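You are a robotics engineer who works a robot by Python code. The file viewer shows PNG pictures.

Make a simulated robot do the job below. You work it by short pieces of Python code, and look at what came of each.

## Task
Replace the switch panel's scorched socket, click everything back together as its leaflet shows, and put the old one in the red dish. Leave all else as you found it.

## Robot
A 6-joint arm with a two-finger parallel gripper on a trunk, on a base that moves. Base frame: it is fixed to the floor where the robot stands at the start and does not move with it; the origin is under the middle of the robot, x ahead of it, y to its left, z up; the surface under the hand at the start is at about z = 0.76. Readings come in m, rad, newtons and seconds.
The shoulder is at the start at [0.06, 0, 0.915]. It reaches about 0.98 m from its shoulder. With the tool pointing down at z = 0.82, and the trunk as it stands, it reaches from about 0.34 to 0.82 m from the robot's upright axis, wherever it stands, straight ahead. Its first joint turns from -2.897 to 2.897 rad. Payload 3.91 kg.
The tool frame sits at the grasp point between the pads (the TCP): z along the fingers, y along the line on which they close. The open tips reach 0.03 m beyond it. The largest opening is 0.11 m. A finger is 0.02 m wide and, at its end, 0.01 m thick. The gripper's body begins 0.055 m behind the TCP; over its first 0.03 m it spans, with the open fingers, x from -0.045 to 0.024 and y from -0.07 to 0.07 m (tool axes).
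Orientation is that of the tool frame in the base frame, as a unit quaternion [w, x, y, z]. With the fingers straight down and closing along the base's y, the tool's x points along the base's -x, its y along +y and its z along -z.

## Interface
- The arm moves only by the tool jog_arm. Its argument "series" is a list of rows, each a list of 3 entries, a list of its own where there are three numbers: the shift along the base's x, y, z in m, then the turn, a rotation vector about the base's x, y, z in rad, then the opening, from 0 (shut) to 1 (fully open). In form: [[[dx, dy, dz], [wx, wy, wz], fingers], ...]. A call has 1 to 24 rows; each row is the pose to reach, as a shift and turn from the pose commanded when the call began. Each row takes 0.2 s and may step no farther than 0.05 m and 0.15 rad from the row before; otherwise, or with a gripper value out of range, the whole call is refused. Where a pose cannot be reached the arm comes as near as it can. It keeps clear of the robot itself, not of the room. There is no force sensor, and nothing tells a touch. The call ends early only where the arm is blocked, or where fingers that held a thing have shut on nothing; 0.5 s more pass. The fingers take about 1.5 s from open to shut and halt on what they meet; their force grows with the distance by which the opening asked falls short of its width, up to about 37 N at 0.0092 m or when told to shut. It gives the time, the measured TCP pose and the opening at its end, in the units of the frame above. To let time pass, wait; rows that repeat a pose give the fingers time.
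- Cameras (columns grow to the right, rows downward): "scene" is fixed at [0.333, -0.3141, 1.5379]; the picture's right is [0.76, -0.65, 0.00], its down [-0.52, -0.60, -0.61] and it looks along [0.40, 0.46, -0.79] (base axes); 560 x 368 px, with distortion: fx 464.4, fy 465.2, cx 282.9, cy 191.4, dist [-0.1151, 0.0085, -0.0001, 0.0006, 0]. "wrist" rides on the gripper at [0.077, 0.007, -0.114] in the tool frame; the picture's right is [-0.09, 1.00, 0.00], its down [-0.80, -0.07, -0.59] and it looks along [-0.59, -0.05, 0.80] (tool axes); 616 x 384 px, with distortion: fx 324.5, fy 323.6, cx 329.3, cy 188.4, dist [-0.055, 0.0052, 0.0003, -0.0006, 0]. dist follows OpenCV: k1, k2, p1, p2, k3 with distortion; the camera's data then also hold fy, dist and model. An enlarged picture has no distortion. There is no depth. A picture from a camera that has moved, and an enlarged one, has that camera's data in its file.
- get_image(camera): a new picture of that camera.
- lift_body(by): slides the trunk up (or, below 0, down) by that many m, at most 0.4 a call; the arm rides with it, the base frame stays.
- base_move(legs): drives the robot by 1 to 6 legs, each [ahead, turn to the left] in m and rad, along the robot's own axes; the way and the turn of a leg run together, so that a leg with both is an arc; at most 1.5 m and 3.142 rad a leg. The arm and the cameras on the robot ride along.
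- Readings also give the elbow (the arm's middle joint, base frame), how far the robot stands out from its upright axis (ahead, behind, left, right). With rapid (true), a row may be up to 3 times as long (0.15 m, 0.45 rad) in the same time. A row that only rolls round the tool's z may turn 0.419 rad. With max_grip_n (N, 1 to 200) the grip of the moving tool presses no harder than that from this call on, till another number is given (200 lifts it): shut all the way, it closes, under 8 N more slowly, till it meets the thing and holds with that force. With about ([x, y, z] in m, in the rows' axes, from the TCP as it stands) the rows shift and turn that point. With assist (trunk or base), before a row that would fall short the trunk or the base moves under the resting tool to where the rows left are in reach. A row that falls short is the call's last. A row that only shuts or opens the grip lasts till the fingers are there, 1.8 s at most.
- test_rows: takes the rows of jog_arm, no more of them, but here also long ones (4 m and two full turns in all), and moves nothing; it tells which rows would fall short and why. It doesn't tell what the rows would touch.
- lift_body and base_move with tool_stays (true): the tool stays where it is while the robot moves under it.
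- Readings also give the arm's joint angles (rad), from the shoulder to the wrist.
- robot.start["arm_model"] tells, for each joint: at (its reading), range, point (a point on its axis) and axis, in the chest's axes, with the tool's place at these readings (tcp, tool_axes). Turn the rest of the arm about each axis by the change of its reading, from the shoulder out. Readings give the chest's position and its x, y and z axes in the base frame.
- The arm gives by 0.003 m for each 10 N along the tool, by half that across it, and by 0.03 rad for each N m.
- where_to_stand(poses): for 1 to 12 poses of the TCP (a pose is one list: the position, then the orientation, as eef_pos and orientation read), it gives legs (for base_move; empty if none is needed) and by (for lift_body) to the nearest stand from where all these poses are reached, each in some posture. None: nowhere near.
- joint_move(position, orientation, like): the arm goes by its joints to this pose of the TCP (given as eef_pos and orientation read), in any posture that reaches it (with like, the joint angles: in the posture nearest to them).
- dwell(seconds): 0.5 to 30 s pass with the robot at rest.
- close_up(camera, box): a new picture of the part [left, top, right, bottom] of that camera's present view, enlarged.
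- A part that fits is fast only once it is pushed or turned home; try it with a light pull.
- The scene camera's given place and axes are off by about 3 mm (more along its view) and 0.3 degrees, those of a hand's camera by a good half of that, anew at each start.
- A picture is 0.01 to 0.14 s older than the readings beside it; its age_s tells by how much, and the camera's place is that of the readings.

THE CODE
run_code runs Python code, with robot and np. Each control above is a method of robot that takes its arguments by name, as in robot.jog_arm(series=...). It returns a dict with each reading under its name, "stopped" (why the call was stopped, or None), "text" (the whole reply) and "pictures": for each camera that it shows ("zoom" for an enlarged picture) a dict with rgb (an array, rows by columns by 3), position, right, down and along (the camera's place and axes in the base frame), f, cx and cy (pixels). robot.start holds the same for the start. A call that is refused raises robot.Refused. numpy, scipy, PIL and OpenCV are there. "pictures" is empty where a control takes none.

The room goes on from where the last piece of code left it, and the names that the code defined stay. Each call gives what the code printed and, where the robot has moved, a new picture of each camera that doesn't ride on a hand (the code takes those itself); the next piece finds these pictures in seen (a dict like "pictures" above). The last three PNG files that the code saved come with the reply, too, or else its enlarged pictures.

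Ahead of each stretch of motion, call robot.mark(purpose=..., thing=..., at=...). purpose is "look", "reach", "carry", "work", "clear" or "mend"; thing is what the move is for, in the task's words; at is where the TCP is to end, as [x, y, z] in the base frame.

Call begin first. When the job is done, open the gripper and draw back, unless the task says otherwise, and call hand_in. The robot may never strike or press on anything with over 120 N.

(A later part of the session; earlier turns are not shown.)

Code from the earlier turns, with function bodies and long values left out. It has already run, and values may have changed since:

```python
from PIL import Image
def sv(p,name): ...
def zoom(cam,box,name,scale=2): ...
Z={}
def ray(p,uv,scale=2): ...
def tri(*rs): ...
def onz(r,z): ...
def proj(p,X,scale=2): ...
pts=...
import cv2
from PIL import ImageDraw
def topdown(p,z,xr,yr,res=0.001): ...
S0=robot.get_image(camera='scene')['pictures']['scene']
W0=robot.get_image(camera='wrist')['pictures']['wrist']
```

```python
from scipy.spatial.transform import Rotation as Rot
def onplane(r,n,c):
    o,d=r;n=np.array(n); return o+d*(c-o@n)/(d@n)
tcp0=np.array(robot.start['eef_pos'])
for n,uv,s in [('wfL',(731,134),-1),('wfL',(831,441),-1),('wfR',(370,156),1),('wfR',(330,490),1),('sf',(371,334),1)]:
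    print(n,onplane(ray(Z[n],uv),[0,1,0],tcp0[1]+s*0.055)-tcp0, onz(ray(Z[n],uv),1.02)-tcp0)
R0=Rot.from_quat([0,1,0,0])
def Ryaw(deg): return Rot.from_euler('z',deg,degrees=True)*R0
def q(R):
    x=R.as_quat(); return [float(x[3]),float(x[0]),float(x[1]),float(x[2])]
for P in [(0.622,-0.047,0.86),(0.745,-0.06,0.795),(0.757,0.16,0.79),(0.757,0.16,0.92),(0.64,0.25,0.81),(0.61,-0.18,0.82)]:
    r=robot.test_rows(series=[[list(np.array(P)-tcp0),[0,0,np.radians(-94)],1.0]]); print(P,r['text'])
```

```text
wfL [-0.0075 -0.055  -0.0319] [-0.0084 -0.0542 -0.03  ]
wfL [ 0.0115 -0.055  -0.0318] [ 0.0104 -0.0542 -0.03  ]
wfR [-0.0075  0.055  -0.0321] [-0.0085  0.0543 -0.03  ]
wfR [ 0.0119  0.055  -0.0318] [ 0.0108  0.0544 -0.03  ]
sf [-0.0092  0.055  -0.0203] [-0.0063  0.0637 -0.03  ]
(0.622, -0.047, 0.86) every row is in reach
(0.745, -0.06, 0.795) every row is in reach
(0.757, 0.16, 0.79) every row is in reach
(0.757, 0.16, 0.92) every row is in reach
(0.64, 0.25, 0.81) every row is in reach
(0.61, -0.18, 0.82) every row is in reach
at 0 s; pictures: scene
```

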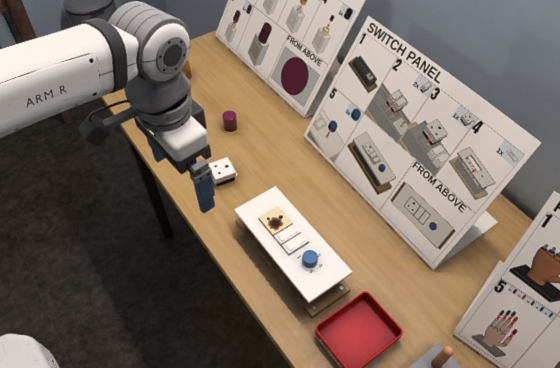

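```python
class St: pass
C=St(); C.p=tcp0.copy(); C.R=R0; C.g=1.0; LOG=[]
def send(poses,**kw):
    rows=[[ [float(a) for a in (p-C.p)], [float(a) for a in (R*C.R.inv()).as_rotvec()], float(g)] for p,R,g in poses]
    r=robot.jog_arm(series=rows,**kw)
    C.p,C.R,C.g=np.array(poses[-1][0],float),poses[-1][1],poses[-1][2]
    C.last=r
    o=r['orientation']; Rm=Rot.from_quat([o[1],o[2],o[3],o[0]])
    LOG.append((C.p.copy(),C.R,np.array(r['eef_pos']),Rm,r['opening']))
    print('t',r['time'],'cmd',C.p,'err mm',np.round(1000*(np.array(r['eef_pos'])-C.p),1),'rot err deg',np.round((Rm*C.R.inv()).as_rotvec(degrees=True),2),'open',r['opening'],'stopped',r['stopped'],'chest',r['chest position'])
    return r
def smooth_path(way,rad=0.03):
    # polyline with rounded corners -> dense points
    way=[np.array(w,float) for w in way]; out=[way[0]]
    for i in range(1,len(way)-1):
        a,b,c=way[i-1],way[i],way[i+1]
        ri=rad[i-1] if hasattr(rad,'__len__') else rad
        la,lc=np.linalg.norm(a-b),np.linalg.norm(c-b)
        ra=min(ri,la*(1 if i==1 else .5)); rc=min(ri,lc*(1 if i==len(way)-2 else .5))
        p0=b+(a-b)/la*ra; p2=b+(c-b)/lc*rc
        for t in np.linspace(0,1,15): out.append((1-t)**2*p0+2*t*(1-t)*b+t*t*p2)
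    out.append(way[-1]); return np.array(out)
def plan(way,yaw=None,g=None,v=0.16,rad=0.03,n=None,rwin=(0,1),gwin=(0,1),R=None):
    if np.ndim(way)==1: way=[way]
    P=smooth_path([C.p]+list(way),rad); s=np.r_[0,np.cumsum(np.linalg.norm(np.diff(P,axis=0),axis=1))]
    R1=R if R is not None else (C.R if yaw is None else Ryaw(yaw)); rv=(R1*C.R.inv()).as_rotvec(); g1=C.g if g is None else g
    if n is None: n=int(min(24,max(2,np.ceil(1.35*s[-1]/(v*0.2)),np.ceil(1.35*np.linalg.norm(rv)/0.145/(rwin[1]-rwin[0])))))
    t=np.linspace(0,1,201); vel=np.clip(np.minimum(t,1-t)/0.25,0,1); vel=0.5-0.5*np.cos(np.pi*vel); vel=vel*0.9+0.1
    u=np.r_[0,np.cumsum((vel[1:]+vel[:-1])/2)]; u/=u[-1]; out=[]
    for k in range(1,n+1):
        a=np.interp(k/n,t,u)
        p=np.array([np.interp(a*s[-1],s,P[:,j]) for j in range(3)])
        ar=np.clip((a-rwin[0])/(rwin[1]-rwin[0]),0,1); ag=np.clip((a-gwin[0])/(gwin[1]-gwin[0]),0,1)
        out.append((p,Rot.from_rotvec(rv*ar)*C.R,C.g+(g1-C.g)*ag))
    return out
def go(way,kw={},**k): return send(plan(way,**k),**kw)
def grip(g,**kw): return send([(C.p.copy(),C.R,g)],**kw)
H1=[0.626,-0.052,0.93]
robot.mark(purpose='reach',thing='blue knob of the switch panel',at=[0.626,-0.052,0.857])
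r=go(H1,yaw=-94,g=0.62,v=0.2); print(r['text']); print(r['pictures'].keys())
W1=robot.get_image(camera='wrist')['pictures']['wrist']; print({k:v for k,v in W1.items() if k!='rgb'})
Image.fromarray(W1['rgb']).resize((1232,768),Image.LANCZOS).save('a.png')
```

```text
t 3.6 cmd [ 0.626 -0.052  0.93 ] err mm [-0.1  1.1  0.3] rot err deg [-0.01 -0.16 -0.05] open 0.0691 stopped None chest [0.0004, 0.0005, 0.9162]
time: 3.6
eef_pos: [0.6259, -0.0509, 0.9303]
orientation: [0.001, 0.732, 0.682, 0.001]
opening: 0.0691
joint angles: [0.093, 0.471, 0.0, 1.529, 0.003, 1.138, 1.546]
elbow: [0.2752, -0.0188, 1.2555]
joints allow a turn about the tool's z of: [1.396, -4.538]
trunk travel left (down, up): [-0.34, 0.27]
robot x, y, heading: [-0.0008, 0.0031, 0.007]
stands out: [0.683, 0.26, 0.263, 0.263]
chest position: [0.0004, 0.0005, 0.9162]
chest axes: [[1.0, 0.0, -0.0003], [0.0, 1.0, 0.0], [0.0003, 0.0, 1.0]]
dict_keys([])
{'position': array([0.6386, 0.0245, 1.0439]), 'right': array([ 0.9874, -0.1583,  0.0024]), 'down': array([-0.1291, -0.7965,  0.5908]), 'along': array([-0.0916, -0.5836, -0.8069]), 'f': 324.5, 'cx': 329.3, 'cy': 188.4, 'fy': 323.6, 'dist': array([-0.055 ,  0.0052,  0.0003, -0.0006,  0.    ]), 'model': 'radial', 'age_s': 0.036}
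at 4 s; pictures: scene, a.png
```

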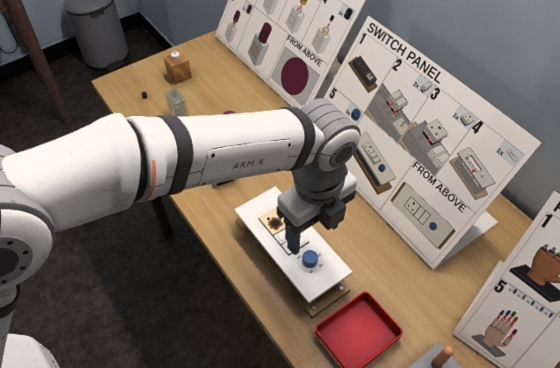

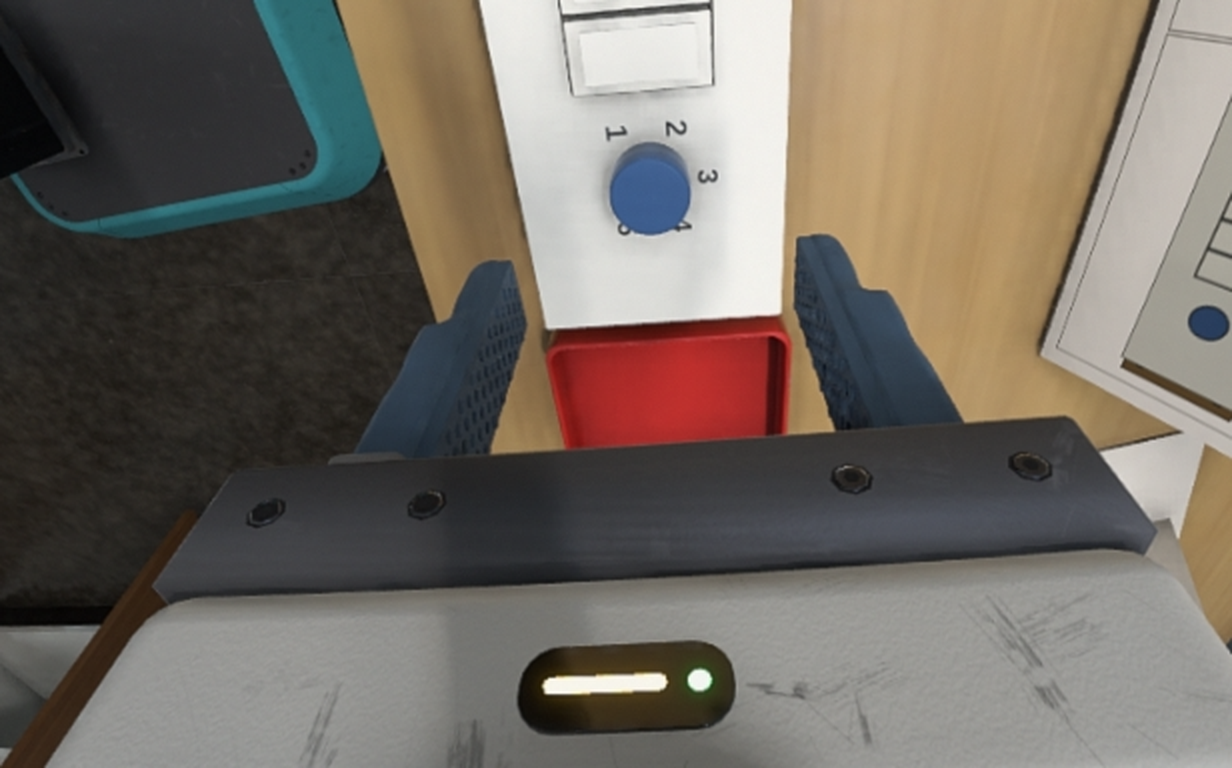

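```python
Z['h1a']=zoom('wrist',[250,0,400,125],'a.png')
Z['h1b']=zoom('wrist',[235,85,425,200],'b.png')
Z['h1s']=zoom('scene',[270,205,360,285],'c.png')
for k in ['h1a','h1b','h1s']: print({k:v for k,v in Z[k].items() if k!='rgb'})
```

```text
{'position': array([0.6386, 0.0245, 1.0439]), 'right': array([ 0.9874, -0.1583,  0.0024]), 'down': array([-0.1291, -0.7965,  0.5908]), 'along': array([-0.0916, -0.5836, -0.8069]), 'f': 964.3, 'cx': 320.7, 'cy': 574.2, 'age_s': 0.036}
{'position': array([0.6386, 0.0245, 1.0439]), 'right': array([ 0.9874, -0.1583,  0.0024]), 'down': array([-0.1291, -0.7965,  0.5908]), 'along': array([-0.0916, -0.5836, -0.8069]), 'f': 1040.9, 'cx': 305.3, 'cy': 341.8, 'age_s': 0.036}
{'position': array([ 0.333 , -0.3141,  1.5379]), 'right': array([ 0.7592, -0.6509,  0.    ]), 'down': array([-0.5171, -0.6031, -0.6074]), 'along': array([ 0.3953,  0.4611, -0.7944]), 'f': 2126.1, 'cx': 131.8, 'cy': -62.4, 'age_s': 0.039}
at 4 s; pictures: a.png, b.png, c.png
```

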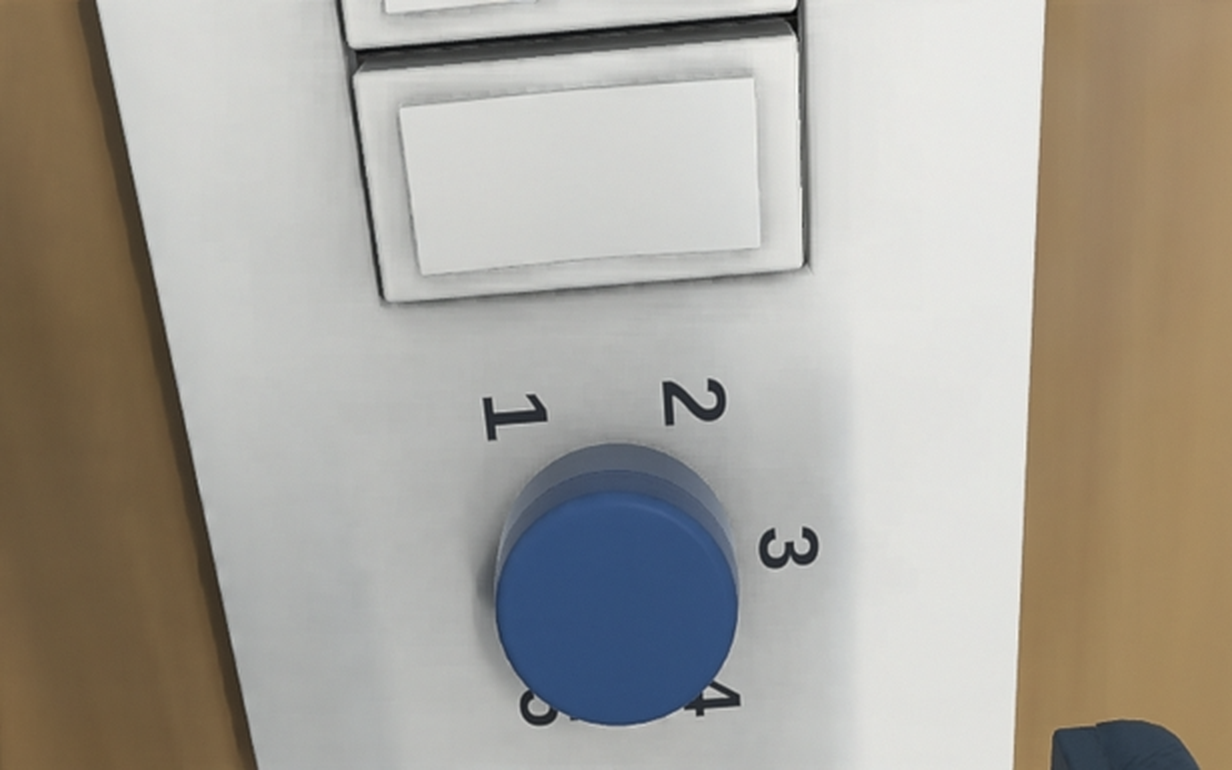

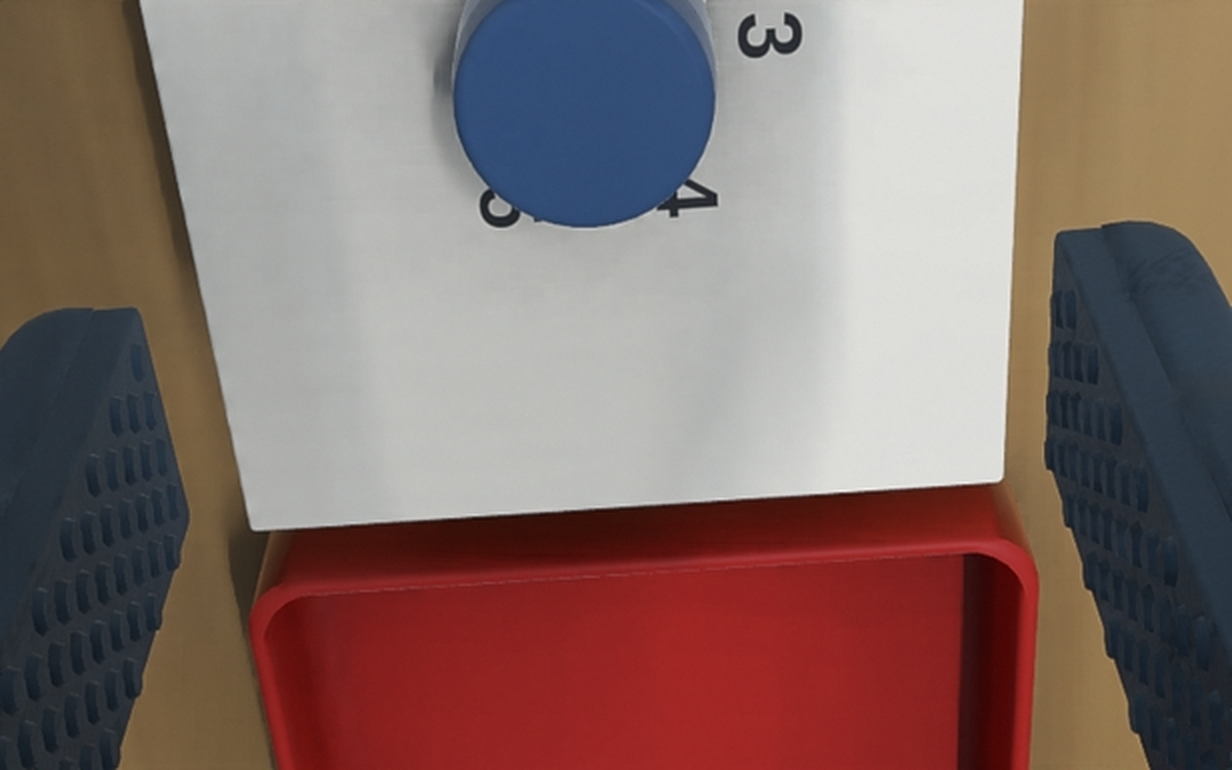

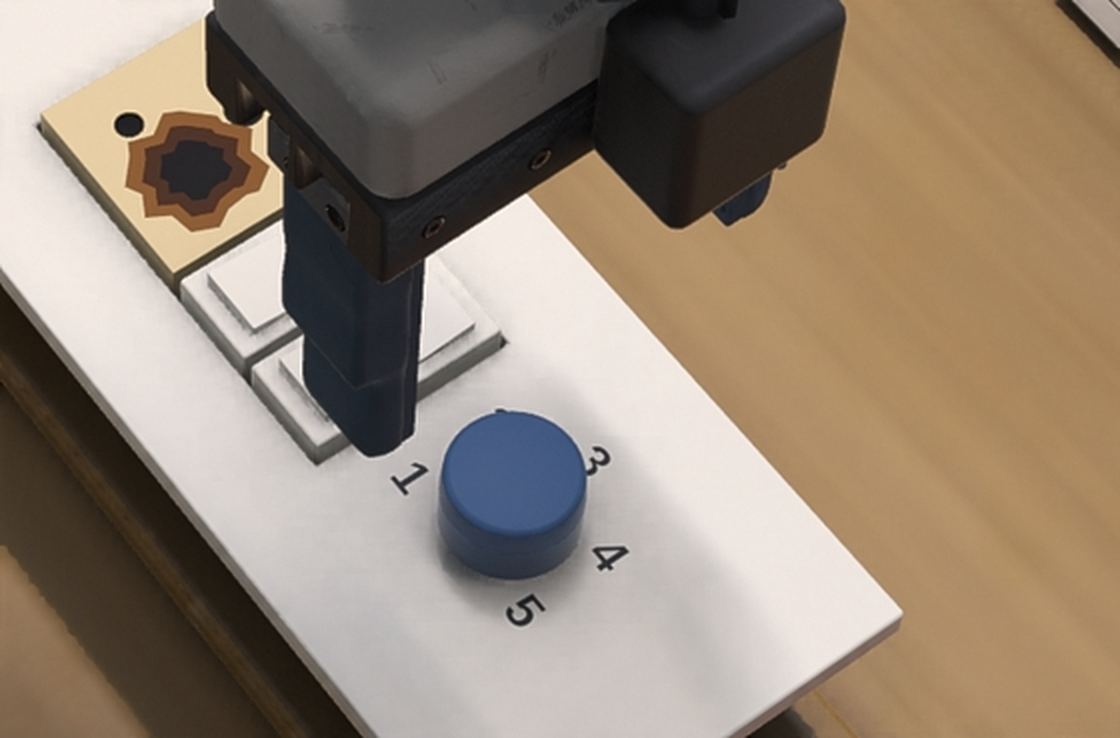

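```python
from scipy.optimize import least_squares
POSE={}; TAG={}
def regpose(name,r,pics):
    o=r['orientation']; POSE[name]=(np.array(r['eef_pos']),Rot.from_quat([o[1],o[2],o[3],o[0]]),r['opening'])
    for k in pics: TAG[k]=name
regpose('p0',robot.start,['w1','w2','w3','wfL','wfR','sf']); regpose('h1',C.last,['h1a','h1b','h1s'])
OBS={'A':[('s1',(181,289)),('w1',(934,211))],'B':[('s1',(585,60)),('w1',(901,698))],
'D':[('s2',(505,553)),('w2',(225,224)),('h1b',(251,531))],'C':[('s2',(889,283)),('h1b',(1003,481))],
's-+':[('s1',(418,367)),('w1',(644,371))],'s++':[('s1',(612,254)),('w1',(646,600))],'s+-':[('s1',(757,421)),('w1',(371,601))],'s--':[('s1',(563,540)),('w1',(351,372))],
'h1':[('s1',(513,379)),('w1',(565,441))],'h2':[('s1',(636,362)),('w1',(505,548))],'screw':[('s2',(547,601)),('w2',(368,178))],
'1a':[('h1a',(486,396)),('wfL',(992,372)),('h1s',(392,477))],'1b':[('h1a',(491,440)),('wfL',(954,372)),('h1s',(410,497))],
'2a':[('h1a',(665,381)),('wfL',(1015,500))],'2b':[('h1a',(670,424)),('wfL',(981,501))],
'r-+':[('h1a',(400,107)),('w1',(168,406)),('s1',(676,635))],'r--':[('h1a',(421,275)),('w1',(68,407)),('s1',(725,692))],
'r+-':[('h1a',(760,246)),('w1',(99,590)),('s1',(884,594))],'r++':[('h1a',(753,78)),('w1',(192,589))],
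'w--':[('w1',(48,352)),('s2',(323,139))],'w+-':[('s1',(919,613)),('h1a',(811,268))],'w-+':[('s1',(413,381)),('w1',(651,350))],'w++':[('w1',(653,588))],
'knob':[('h1a',(617,609)),('h1s',(514,472))],'board-+':[('s1',(190,390)),('w1',(960,95))],'board--':[('s2',(533,685)),('w2',(290,110))]}
SAMEZ=[['A','B','C','D','1a','1b','2a','2b','w--','w+-','w-+','w++'],['s-+','s++','s+-','s--','h1','h2'],['board-+','board--']]
FOBS=[('wfL',(731,134),1,-1),('wfL',(831,441),-1,-1),('wfR',(370,156),1,1),('wfR',(330,490),-1,1),('sf',(371,334),1,1),
('h1b',(137,306),1,-1),('h1b',(189,520),-1,-1),('h1b',(1056,229),1,1),('h1b',(1045,462),-1,1),('h1s',(727,226),-1,1),('h1s',(414,434),-1,-1)]
isw=lambda n: Z[n]['rgb'].shape[1]==616
CAL={}
def corr(p,dw,dp=None,pose=None):
    M=np.stack([p['right'],p['down'],p['along']],1); U,_,Vt=np.linalg.svd(M); M=U@Vt
    pos=p['position']+M@dw[:3]; M=M@Rot.from_rotvec(dw[3:]).as_matrix()
    if dp is not None:
        Rd=Rot.from_rotvec(dp[3:]).as_matrix(); pos=pose[0]+dp[:3]+Rd@(pos-pose[0]); M=Rd@M
    o=dict(p); o.update(position=pos,right=M[:,0],down=M[:,1],along=M[:,2]); return o
def BA(verbose=True):
    names=list(OBS); pn=list(POSE); X0=[]
    for k in names:
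        rs=[ray(Z[n],uv) for n,uv in OBS[k]]
        X0.append(CAL.get('X',{}).get(k) if k in CAL.get('X',{}) else (tri(*rs)[0] if len(rs)>1 else onz(rs[0],0.82)))
    used={n for k in names for n,_ in OBS[k]}|{f[0] for f in FOBS}
    def un(x):
        return x[:6],x[6:12],{n:x[13+6*i:19+6*i] for i,n in enumerate(pn)},dict(zip(names,x[13+6*len(pn):].reshape(-1,3))),x[12]
    def res(x,lab=False):
        ds,dw,dp,X,hw=un(x); r=[];L=[]
        cams={n:(corr(Z[n],dw,dp[TAG[n]],POSE[TAG[n]]) if isw(n) else corr(Z[n],ds)) for n in used}
        for k in names:
            for n,uv in OBS[k]: r.append((proj(cams[n],X[k])-uv)/1.5); L.append((k,n))
        for n,uv,sx,sy in FOBS:
            P,R,op=POSE[TAG[n]]; d=dp[TAG[n]]
            r.append((proj(cams[n],P+d[:3]+(Rot.from_rotvec(d[3:])*R).apply([sx*hw,sy*op/2,0.030]))-uv)/(6 if isw(n) else 4)); L.append(('F',n))
        if lab: return list(zip(L,r))
        for g in SAMEZ:
            z=np.array([X[k][2] for k in g]); r.append((z-z.mean())/0.0001)
        r+= [ds[:3]/np.array([.003,.003,.005]),ds[3:]/0.005,dw[:3]/0.002,dw[3:]/0.003]
        for d in dp.values(): r+=[d[:3]/0.0004,d[3:]/0.001]
        return np.concatenate(r)
    x0=np.r_[np.zeros(12),0.0097,np.zeros(6*len(pn)),np.ravel(X0)]
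    s=least_squares(res,x0,x_scale=0.001,loss='soft_l1',f_scale=2)
    ds,dw,dp,X,hw=un(s.x); CAL.update(ds=ds,dw=dw,dp=dp,X=X)
    print('cost',s.cost,'ds',ds,'dw',dw,'hw',hw); print(dp)
    if verbose:
        for k in names: print(k,X[k])
    print([(l,np.round(r,1)) for l,r in res(s.x,True) if np.abs(r).max()>1.6])
BA()
X=CAL['X']; print(np.linalg.norm(X['A']-X['B']),np.linalg.norm(X['C']-X['D']),np.linalg.norm(X['A']-X['D']),np.linalg.norm(X['B']-X['C']))
print(np.degrees(np.arctan2(*(X['A']-X['D'])[:2])),np.degrees(np.arctan2(*(X['B']-X['C'])[:2])),(X['A']+X['B']+X['C']+X['D'])/4)
```

```text
cost 26.530130509395715 ds [ 0.0003  0.0007 -0.0005 -0.0056  0.0027 -0.0053] dw [-0.0005 -0.0004 -0.0022 -0.0007  0.0024 -0.001 ] hw 0.009600862425388563
{'p0': array([0.0001, 0.0002, 0.0001, 0.0003, 0.    , 0.0001]), 'h1': array([-0.0001, -0.0002, -0.0001, -0.0002,  0.    ,  0.    ])}
A [0.5903 0.1219 0.8205]
B [0.6847 0.1144 0.8205]
D [ 0.5719 -0.1061  0.8204]
C [ 0.6665 -0.1137  0.8205]
s-+ [0.6117 0.0755 0.8254]
s++ [0.6561 0.072  0.8254]
s+- [0.6522 0.0257 0.8254]
s-- [0.608  0.0292 0.8254]
h1 [0.6235 0.0618 0.8254]
h2 [0.6434 0.0498 0.8254]
screw [ 0.5875 -0.1053  0.7724]
1a [ 0.6125 -0.0306  0.8205]
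1b [ 0.6121 -0.0355  0.8205]
2a [ 0.6325 -0.0322  0.8205]
2b [ 0.6324 -0.0369  0.8205]
r-+ [ 0.6104 -0.0002  0.8271]
r-- [ 0.6089 -0.0156  0.8281]
r+- [ 0.6444 -0.0185  0.8276]
r++ [ 0.6457 -0.0031  0.8276]
w-- [ 0.6031 -0.019   0.8205]
w+- [ 0.6498 -0.0229  0.8205]
w-+ [0.6109 0.0766 0.8205]
w++ [0.6571 0.0731 0.8205]
knob [ 0.6241 -0.051   0.8374]
board-+ [0.5946 0.1311 0.7702]
board-- [ 0.5747 -0.1155  0.7702]
[(('w+-', 's1'), array([1.7, 0.3])), (('F', 'h1b'), array([0.7, 1.7])), (('F', 'h1b'), array([-0.9,  2.4]))]
0.09466922871033356 0.09490236659651025 0.22866855187741858 0.22882075449430558
4.60041225935863 4.542006311805051 [0.6284 0.0041 0.8205]
at 4 s; pictures: none, as the robot has not moved
```

```python
def cam(n):
    if isw(n):
        t=TAG.get(n)
        return corr(Z[n],CAL['dw'],CAL['dp'][t],POSE[t]) if t in CAL['dp'] else corr(Z[n],CAL['dw'])
    return corr(Z[n],CAL['ds'])
def cr(n,uv): return ray(cam(n),uv)
YAW=-4.57; ex=np.array([np.cos(np.radians(YAW)),np.sin(np.radians(YAW)),0]); ey=np.cross([0,0,1],ex); ez=np.array([0,0,1.])
print('board bottom',tri(cr('s2',(533,702)),cr('w2',(314,84))),tri(cr('s1',(192,425)),cr('w1',(951,69))))
K=X['knob']; a=onz(cr('h1a',(496,604)),K[2]); b=onz(cr('h1a',(738,604)),K[2]); print('dia',np.linalg.norm(a-b))
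for z in [0.8205,0.8215,0.8225,0.8235]: print(z,np.linalg.norm((onz(cr('h1a',(618,443)),z)-K)[:2]),np.linalg.norm((onz(cr('h1s',(512,579)),z)-K)[:2]))
Z['h1c']=zoom('wrist',[480,140,580,205],'a.png'); TAG['h1c']='h1'
Z['sl']=zoom('scene',[400,235,470,285],'b.png')
```

```text
board bottom (array([ 0.5753, -0.1153,  0.7592]), [np.float64(0.47), np.float64(0.47)]) (array([0.5939, 0.1304, 0.7598]), [np.float64(0.42), np.float64(0.42)])
dia 0.02680645733628152
0.8205 0.013122162274002725 0.013406617947477373
0.8215 0.01341195231398116 0.013931429302581348
0.8225 0.013701745245441915 0.01445659006919264
0.8235 0.013991540888719773 0.014982063503976524
at 4 s; pictures: a.png, b.png
```

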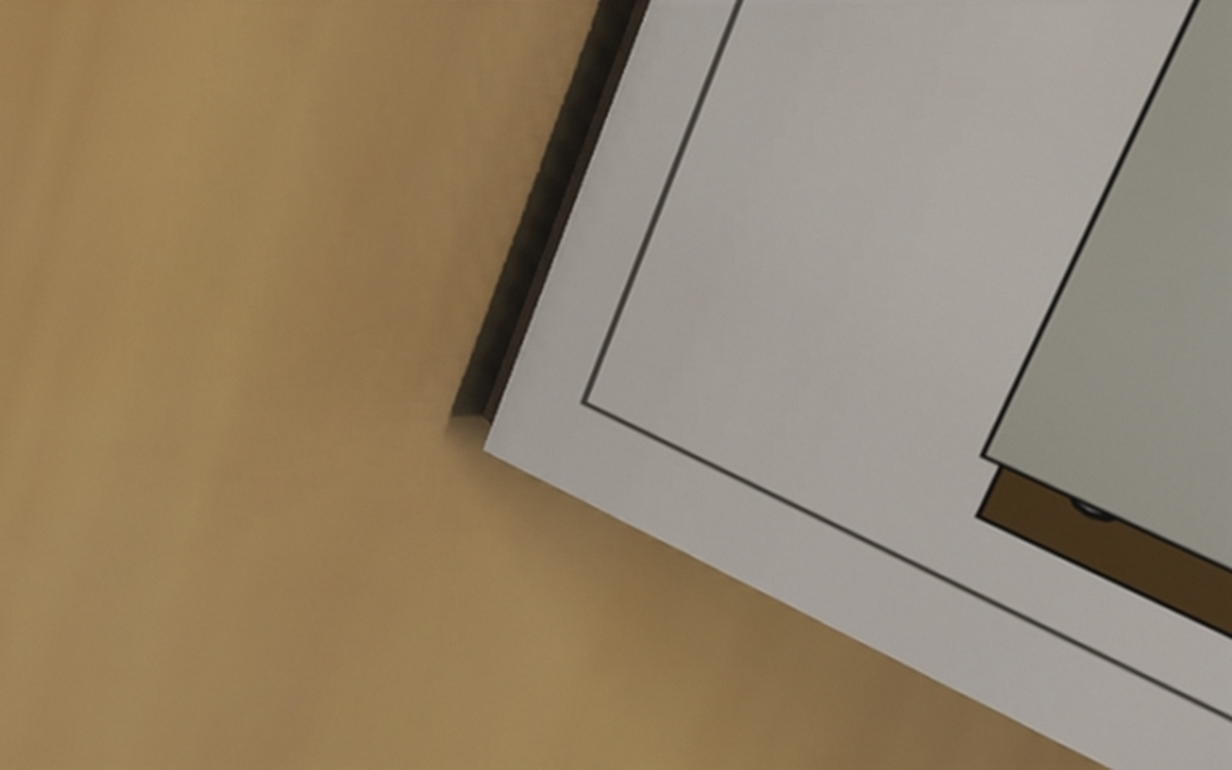

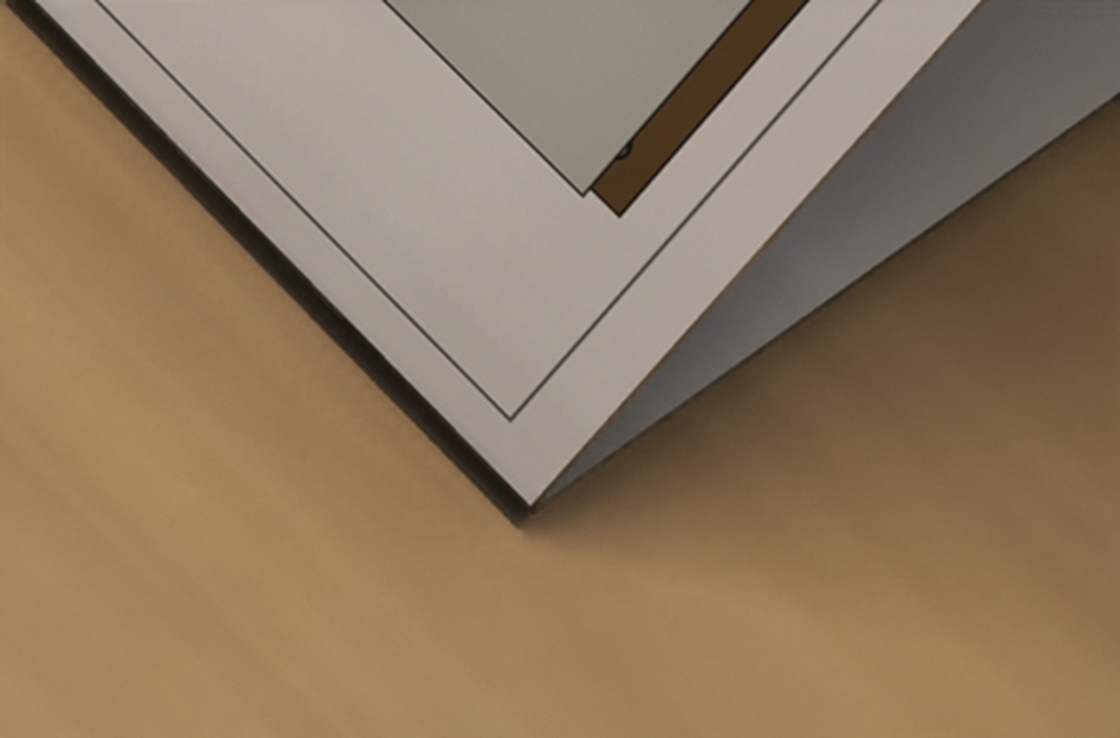

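```python
print('leaflet corner',tri(cr('h1c',(485,450)),cr('sl',(530,506))),tri(cr('h1c',(584,402)),cr('sl',(511,419))))
OBS['lf1']=[('h1c',(485,450)),('sl',(530,506))]; OBS['lf2']=[('h1c',(584,402)),('sl',(511,419))]; OBS['lf3']=[('h1c',(978,516)),('sl',(620,215))]
TY=-90+YAW
PK=np.array([0.6241,-0.0517,0.8545])
robot.mark(purpose='reach',thing='blue knob of the switch panel',at=list(PK))
r=go(PK,yaw=TY,g=0.40,v=0.09)
Z['k1']=zoom('wrist',[255,85,405,185],'a.png'); regpose('k1',r,['k1'])
```

```text
leaflet corner (array([ 0.8112, -0.1959,  0.7647]), [np.float64(0.05), np.float64(0.05)]) (array([ 0.8155, -0.1873,  0.7706]), [np.float64(0.13), np.float64(0.13)])
t 5.4 cmd [ 0.6241 -0.0517  0.8545] err mm [ 0.7  0.4 -1. ] rot err deg [ 0.16 -0.17 -0.05] open 0.043 stopped None chest [0.0004, 0.0006, 0.9162]
at 5 s; pictures: scene, a.png
```

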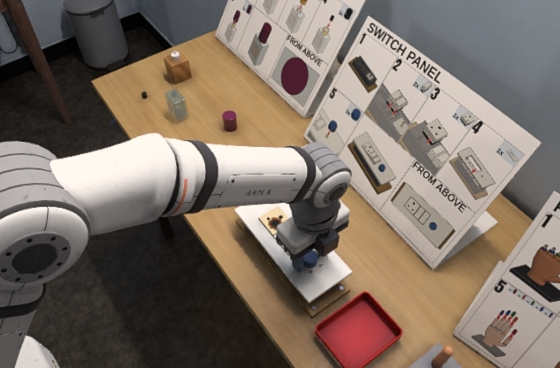

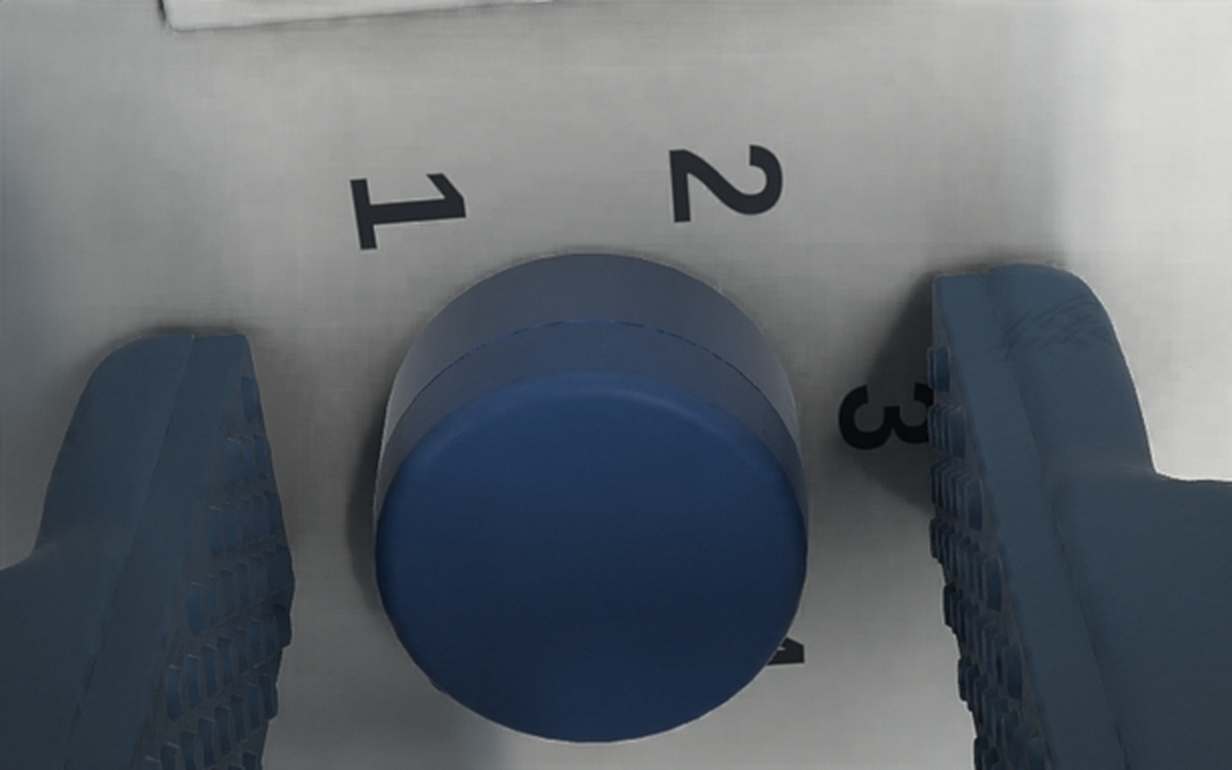

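```python
OBS['1a'].append(('k1',(357,180)));OBS['1b'].append(('k1',(368,248)));OBS['2a'].append(('k1',(676,151)));OBS['2b'].append(('k1',(682,221)))
FOBS+= [('k1',(246,333),1,-1),('k1',(294,580),-1,-1),('k1',(933,275),1,1),('k1',(932,548),-1,1)]
BA(False); X=CAL['X']
def tpose(t):
    P,R,op=POSE[t]; d=CAL['dp'].get(t,np.zeros(6)); return P+d[:3],Rot.from_rotvec(d[3:])*R
def circ(n,uvs,z):
    P=np.array([onz(cr(n,uv),z)[:2] for uv in uvs]); A=np.c_[2*P,np.ones(len(P))]; s=np.linalg.lstsq(A,(P**2).sum(1),rcond=None)[0]
    return s[:2],np.sqrt(s[2]+s[0]**2+s[1]**2)
print(tpose('k1')[0],X['knob'],X['1a'])
for z in (0.836,0.837,0.838): print(z,circ('k1',[(376,560),(807,545),(592,742),(440,689),(767,660)],z))
print(circ('k1',[(590,253),(430,320),(760,335),(500,272),(690,277)],0.821))
```

```text
cost 49.91960277998337 ds [ 0.0005  0.0007 -0.0001 -0.0056  0.0027 -0.0047] dw [-0.0004  0.0002 -0.0021  0.0004  0.002  -0.0008] hw 0.00969167802638486
{'p0': array([ 0.0001,  0.0001,  0.    ,  0.0002,  0.0001, -0.0001]), 'h1': array([-0.0001, -0.    , -0.0001, -0.0001, -0.0001,  0.0001]), 'k1': array([ 0.    , -0.0001,  0.    , -0.    , -0.    , -0.    ])}
[(('w+-', 's1'), array([1.8, 0.2])), (('F', 'wfL'), array([-1.5, -2.9])), (('F', 'wfL'), array([-1. , -1.7])), (('F', 'wfR'), array([ 0.7, -2.7])), (('F', 'wfR'), array([ 0.3, -2.7])), (('F', 'k1'), array([2.6, 2.4])), (('F', 'k1'), array([2.5, 3.6])), (('F', 'k1'), array([-0.9,  3.4]))]
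[ 0.6248 -0.0514  0.8535] [ 0.624  -0.0511  0.8376] [ 0.6125 -0.0308  0.8207]
0.836 (array([ 0.6238, -0.0522]), np.float64(0.013525204123535488))
0.837 (array([ 0.6239, -0.0516]), np.float64(0.013424076453894583))
0.838 (array([ 0.624, -0.051]), np.float64(0.013322948784292587))
(array([ 0.6238, -0.0518]), np.float64(0.013895108814814528))
at 5 s; pictures: none, as the robot has not moved
```

```python
def Mof(p):
    M=np.stack([p['right'],p['down'],p['along']],1); U,_,Vt=np.linalg.svd(M); return U@Vt
CM={'p0':(tcp0,R0),'h1':(np.array(H1),Ryaw(-94)),'k1':(PK,Ryaw(TY))}
for n,t in [('w1','p0'),('h1a','h1'),('k1','k1')]:
    P,R,_=POSE[t]; print(t,'vs reading',R.inv().apply(Z[n]['position']-P),(R.inv()*Rot.from_matrix(Mof(Z[n]))).as_rotvec(degrees=True))
    P,R=CM[t]; print(t,'vs cmd    ',R.inv().apply(Z[n]['position']-P),(R.inv()*Rot.from_matrix(Mof(Z[n]))).as_rotvec(degrees=True))
```

```text
p0 vs reading [ 0.0756  0.0075 -0.1132] [-27.6482 -30.2165  91.4784]
p0 vs cmd     [ 0.0756  0.0075 -0.1132] [-27.6482 -30.2165  91.4784]
h1 vs reading [ 0.0761  0.0077 -0.1136] [-27.3979 -29.9675  91.5465]
h1 vs cmd     [ 0.0772  0.0072 -0.1139] [-27.5052 -29.8532  91.6487]
k1 vs reading [ 0.078   0.0073 -0.1142] [-27.5985 -30.1432  91.4374]
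k1 vs cmd     [ 0.0782  0.0077 -0.1134] [-27.5674 -29.9111  91.5646]
at 5 s; pictures: none, as the robot has not moved
```

```python
RAW={'p0':dict(cmd=CM['p0'],eef=POSE['p0'],cam=(Z['w1']['position'].copy(),Rot.from_matrix(Mof(Z['w1'])))),
'h1':dict(cmd=CM['h1'],eef=POSE['h1'],cam=(Z['h1a']['position'].copy(),Rot.from_matrix(Mof(Z['h1a'])))),
'k1':dict(cmd=CM['k1'],eef=POSE['k1'],cam=(Z['k1']['position'].copy(),Rot.from_matrix(Mof(Z['k1']))))}
HE=np.array([0.0768,0.0073,-0.1138])
def refresh():
    global HR,OFF
    HR=Rot.concatenate([v['eef'][1].inv()*v['cam'][1] for v in RAW.values()]).mean()
    M={}
    for t,v in RAW.items():
        Rc=v['cam'][1]*HR.inv(); R=Rot.concatenate([Rc,v['eef'][1],v['cmd'][1]]).mean()
        M[t]=((v['cam'][0]-Rc.apply(HE)+v['eef'][0])/2,R)
    OFF=np.mean([M[t][0]-v['cmd'][0] for t,v in RAW.items() if not v.get('load')],0)
    for t,v in RAW.items():
        P=M[t][0] if v.get('load') else (M[t][0]+v['cmd'][0]+OFF)/2
        POSE[t]=(P,M[t][1],v['eef'][2])
    for n,t in TAG.items():
        if isw(n):
            P,R,_=POSE[t]; A=(R*HR).as_matrix(); Z[n]=dict(Z[n]); Z[n].update(position=P+R.apply(HE),right=A[:,0],down=A[:,1],along=A[:,2])
def reg(t,pics,load=False):
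    r=C.last;o=r['orientation']; w=[n for n in pics if isw(n)][0]
    if t not in RAW: RAW[t]=dict(cmd=(C.p.copy(),C.R),eef=(np.array(r['eef_pos']),Rot.from_quat([o[1],o[2],o[3],o[0]]),r['opening']),cam=(Z[w]['position'].copy(),Rot.from_matrix(Mof(Z[w]))),load=load)
    for n in pics: TAG[n]=t
    refresh()
refresh(); print(OFF); BA(); X=CAL['X']
print(tpose('k1')[0])
for z in (0.836,0.837,0.838): print(z,circ('k1',[(376,560),(807,545),(592,742),(440,689),(767,660)],z))
print(np.degrees(np.arctan2(*(X['A']-X['D'])[:2])),np.degrees(np.arctan2(*(X['B']-X['C'])[:2])),(X['A']+X['B']+X['C']+X['D'])/4)
```

```text
[ 0.0005  0.0007 -0.0003]
cost 25.592764453521333 ds [ 0.0019  0.0002 -0.0004 -0.007   0.0016 -0.0031] dw [ 0.0002  0.0001 -0.0014 -0.0014 -0.0002 -0.0008] hw 0.009694760068482798
{'p0': array([ 0.0002, -0.0003,  0.0001, -0.0003, -0.0001, -0.0004]), 'h1': array([-0.0002,  0.    , -0.0001, -0.0001, -0.0003,  0.0002]), 'k1': array([-0.    ,  0.0003, -0.0001,  0.    , -0.    , -0.    ])}
A [0.5903 0.121  0.8205]
B [0.6845 0.1134 0.8205]
D [ 0.5717 -0.107   0.8205]
C [ 0.6663 -0.1146  0.8205]
s-+ [0.6117 0.0747 0.8254]
s++ [0.656  0.071  0.8254]
s+- [0.6522 0.0247 0.8253]
s-- [0.608  0.0284 0.8253]
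h1 [0.6235 0.061  0.8254]
h2 [0.6434 0.0489 0.8254]
screw [ 0.5871 -0.1062  0.7728]
1a [ 0.6124 -0.0316  0.8206]
1b [ 0.612  -0.0363  0.8205]
2a [ 0.6325 -0.0332  0.8205]
2b [ 0.6322 -0.0378  0.8205]
r-+ [ 0.6103 -0.0011  0.8271]
r-- [ 0.6089 -0.0165  0.8281]
r+- [ 0.6443 -0.0194  0.8276]
r++ [ 0.6455 -0.004   0.8276]
w-- [ 0.603  -0.0198  0.8205]
w+- [ 0.6496 -0.0239  0.8205]
w-+ [0.6108 0.0758 0.8205]
w++ [0.657  0.0721 0.8205]
knob [ 0.624  -0.0518  0.8373]
board-+ [0.5945 0.1301 0.7707]
board-- [ 0.5742 -0.1163  0.7706]
lf1 [ 0.8106 -0.1969  0.7646]
lf2 [ 0.8148 -0.1883  0.7704]
lf3 [ 0.8313 -0.1835  0.7982]
[(('w+-', 's1'), array([1.8, 0.1]))]
[ 0.6247 -0.0506  0.8539]
0.836 (array([ 0.6237, -0.0528]), np.float64(0.013473196621683359))
0.837 (array([ 0.6238, -0.0522]), np.float64(0.013371930621006396))
0.838 (array([ 0.6239, -0.0516]), np.float64(0.013270664620300613))
4.655451445562027 4.584467387408527 [0.6282 0.0032 0.8205]
at 5 s; pictures: none, as the robot has not moved
```

```python
PK=PK+np.array([-0.0008,-0.0009,0.0])
r=send([(PK,C.R,0.30),(PK,C.R,0.0)])
Z['k2']=zoom('wrist',[255,85,405,185],'a.png'); reg('k2',['k2'])
robot.mark(purpose='work',thing='pull the blue knob off its shaft',at=list(PK+[0,0,0.03]))
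r=go(PK+[0,0,0.03],v=0.04)
Z['k3']=zoom('wrist',[255,85,405,185],'b.png'); reg('k3',['k3'])
Z['k3b']=zoom('wrist',[255,40,405,140],'c.png'); reg('k3',['k3b'])
```

```text
t 6.1 cmd [ 0.6233 -0.0526  0.8545] err mm [ 1.2  0.5 -0.4] rot err deg [ 0.24 -0.09 -0.05] open 0.027 stopped None chest [0.0002, 0.0006, 0.9162]
t 7.6 cmd [ 0.6233 -0.0526  0.8845] err mm [ 0.8  0.5 -0.3] rot err deg [ 0.08 -0.08 -0.05] open 0.027 stopped None chest [0.0004, 0.0005, 0.9162]
at 8 s; pictures: scene, a.png, b.png, c.png
```

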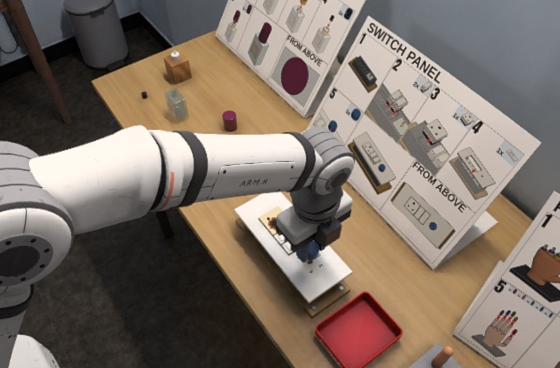

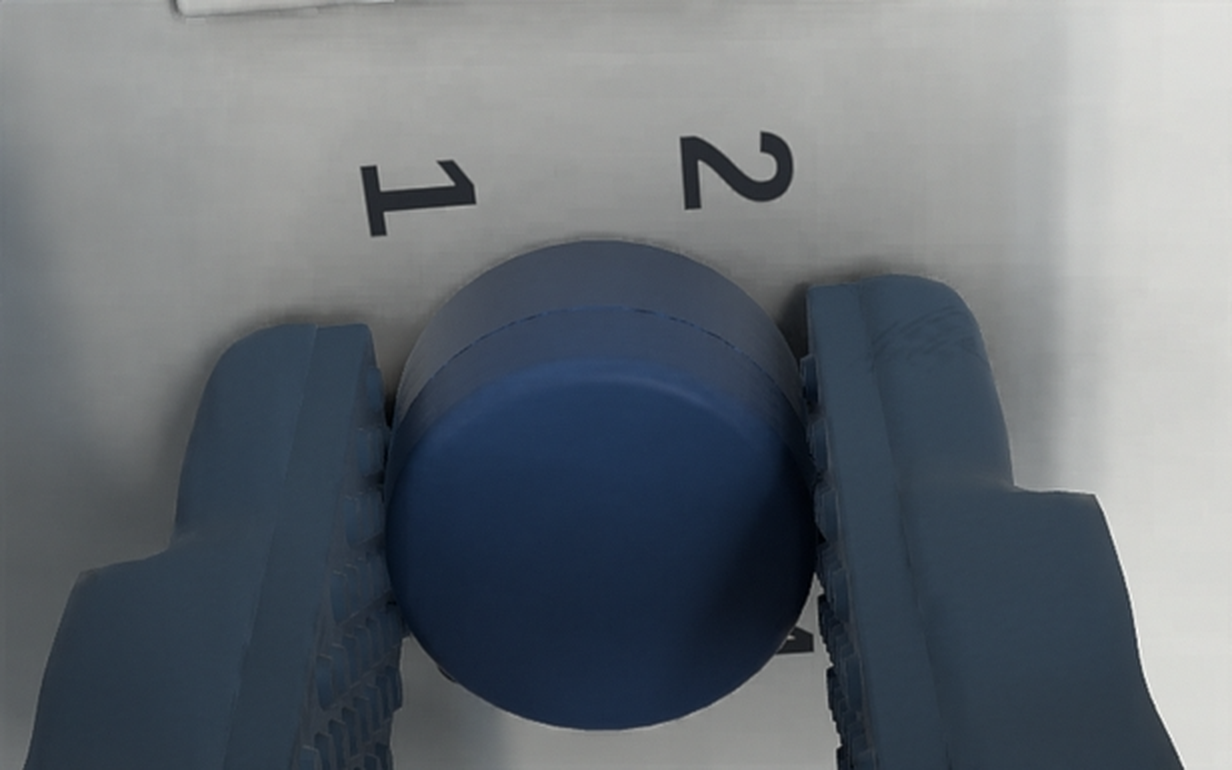

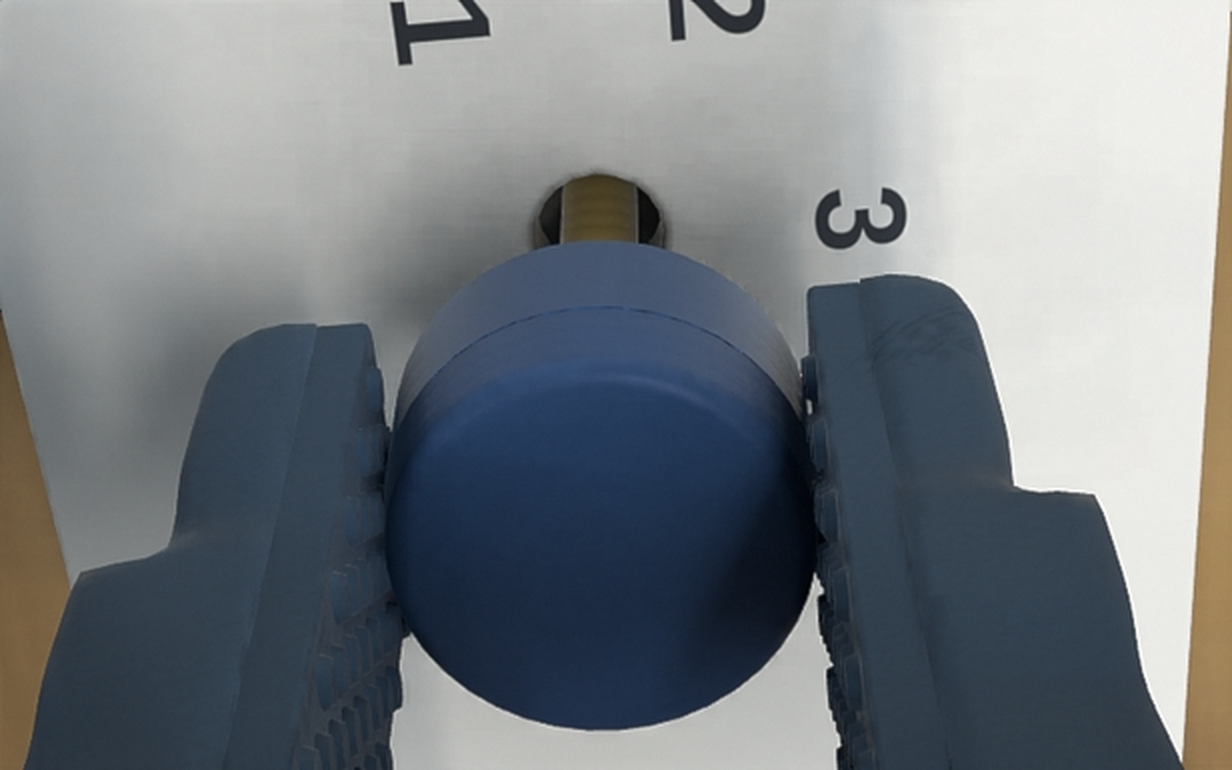

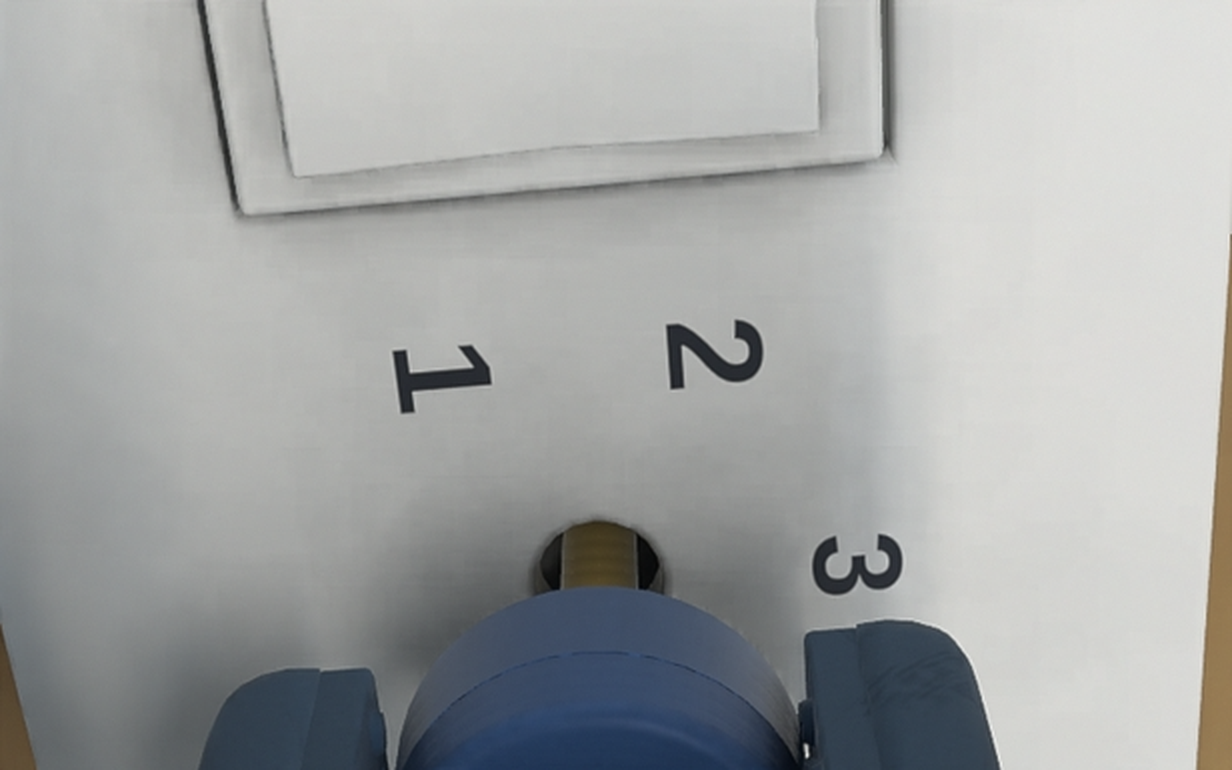

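```python
Z['k3s']=zoom('scene',[280,235,345,285],'c.png'); TAG['k3s']='k3'
OBS['1a']+=[('k2',(367,166)),('k3b',(399,350))];OBS['1b']+=[('k2',(378,236)),('k3b',(408,412))];OBS['2a']+=[('k2',(687,137)),('k3b',(672,325))];OBS['2b']+=[('k2',(693,209)),('k3b',(677,388))]
OBS['r--'].append(('k3b',(295,177)));OBS['r+-'].append(('k3b',(818,129)))
KT=np.array([0.735,-0.075,0.7932])
robot.mark(purpose='carry',thing='blue knob, to the table beside the panel',at=list(KT))
r=go([[KT[0],KT[1],0.89],KT+[0,0,0.008]],v=0.15,rad=0.04)
r=go(KT,n=3)
Z['k4']=zoom('wrist',[255,85,405,185],'a.png'); reg('k4',['k4'])
Z['k4s']=zoom('scene',[335,225,400,275],'b.png'); TAG['k4s']='k4'
```

```text
t 9.7 cmd [ 0.735  -0.075   0.8012] err mm [ 2.2 -0.2 -0.8] rot err deg [ 0.08 -0.08 -0.05] open 0.027 stopped None chest [0.0004, 0.0005, 0.9162]
t 10.6 cmd [ 0.735  -0.075   0.7932] err mm [ 1.2  0.8 -0.8] rot err deg [ 0.08 -0.08 -0.05] open 0.027 stopped None chest [0.0005, 0.0005, 0.9162]
at 11 s; pictures: scene, c.png, a.png, b.png
```

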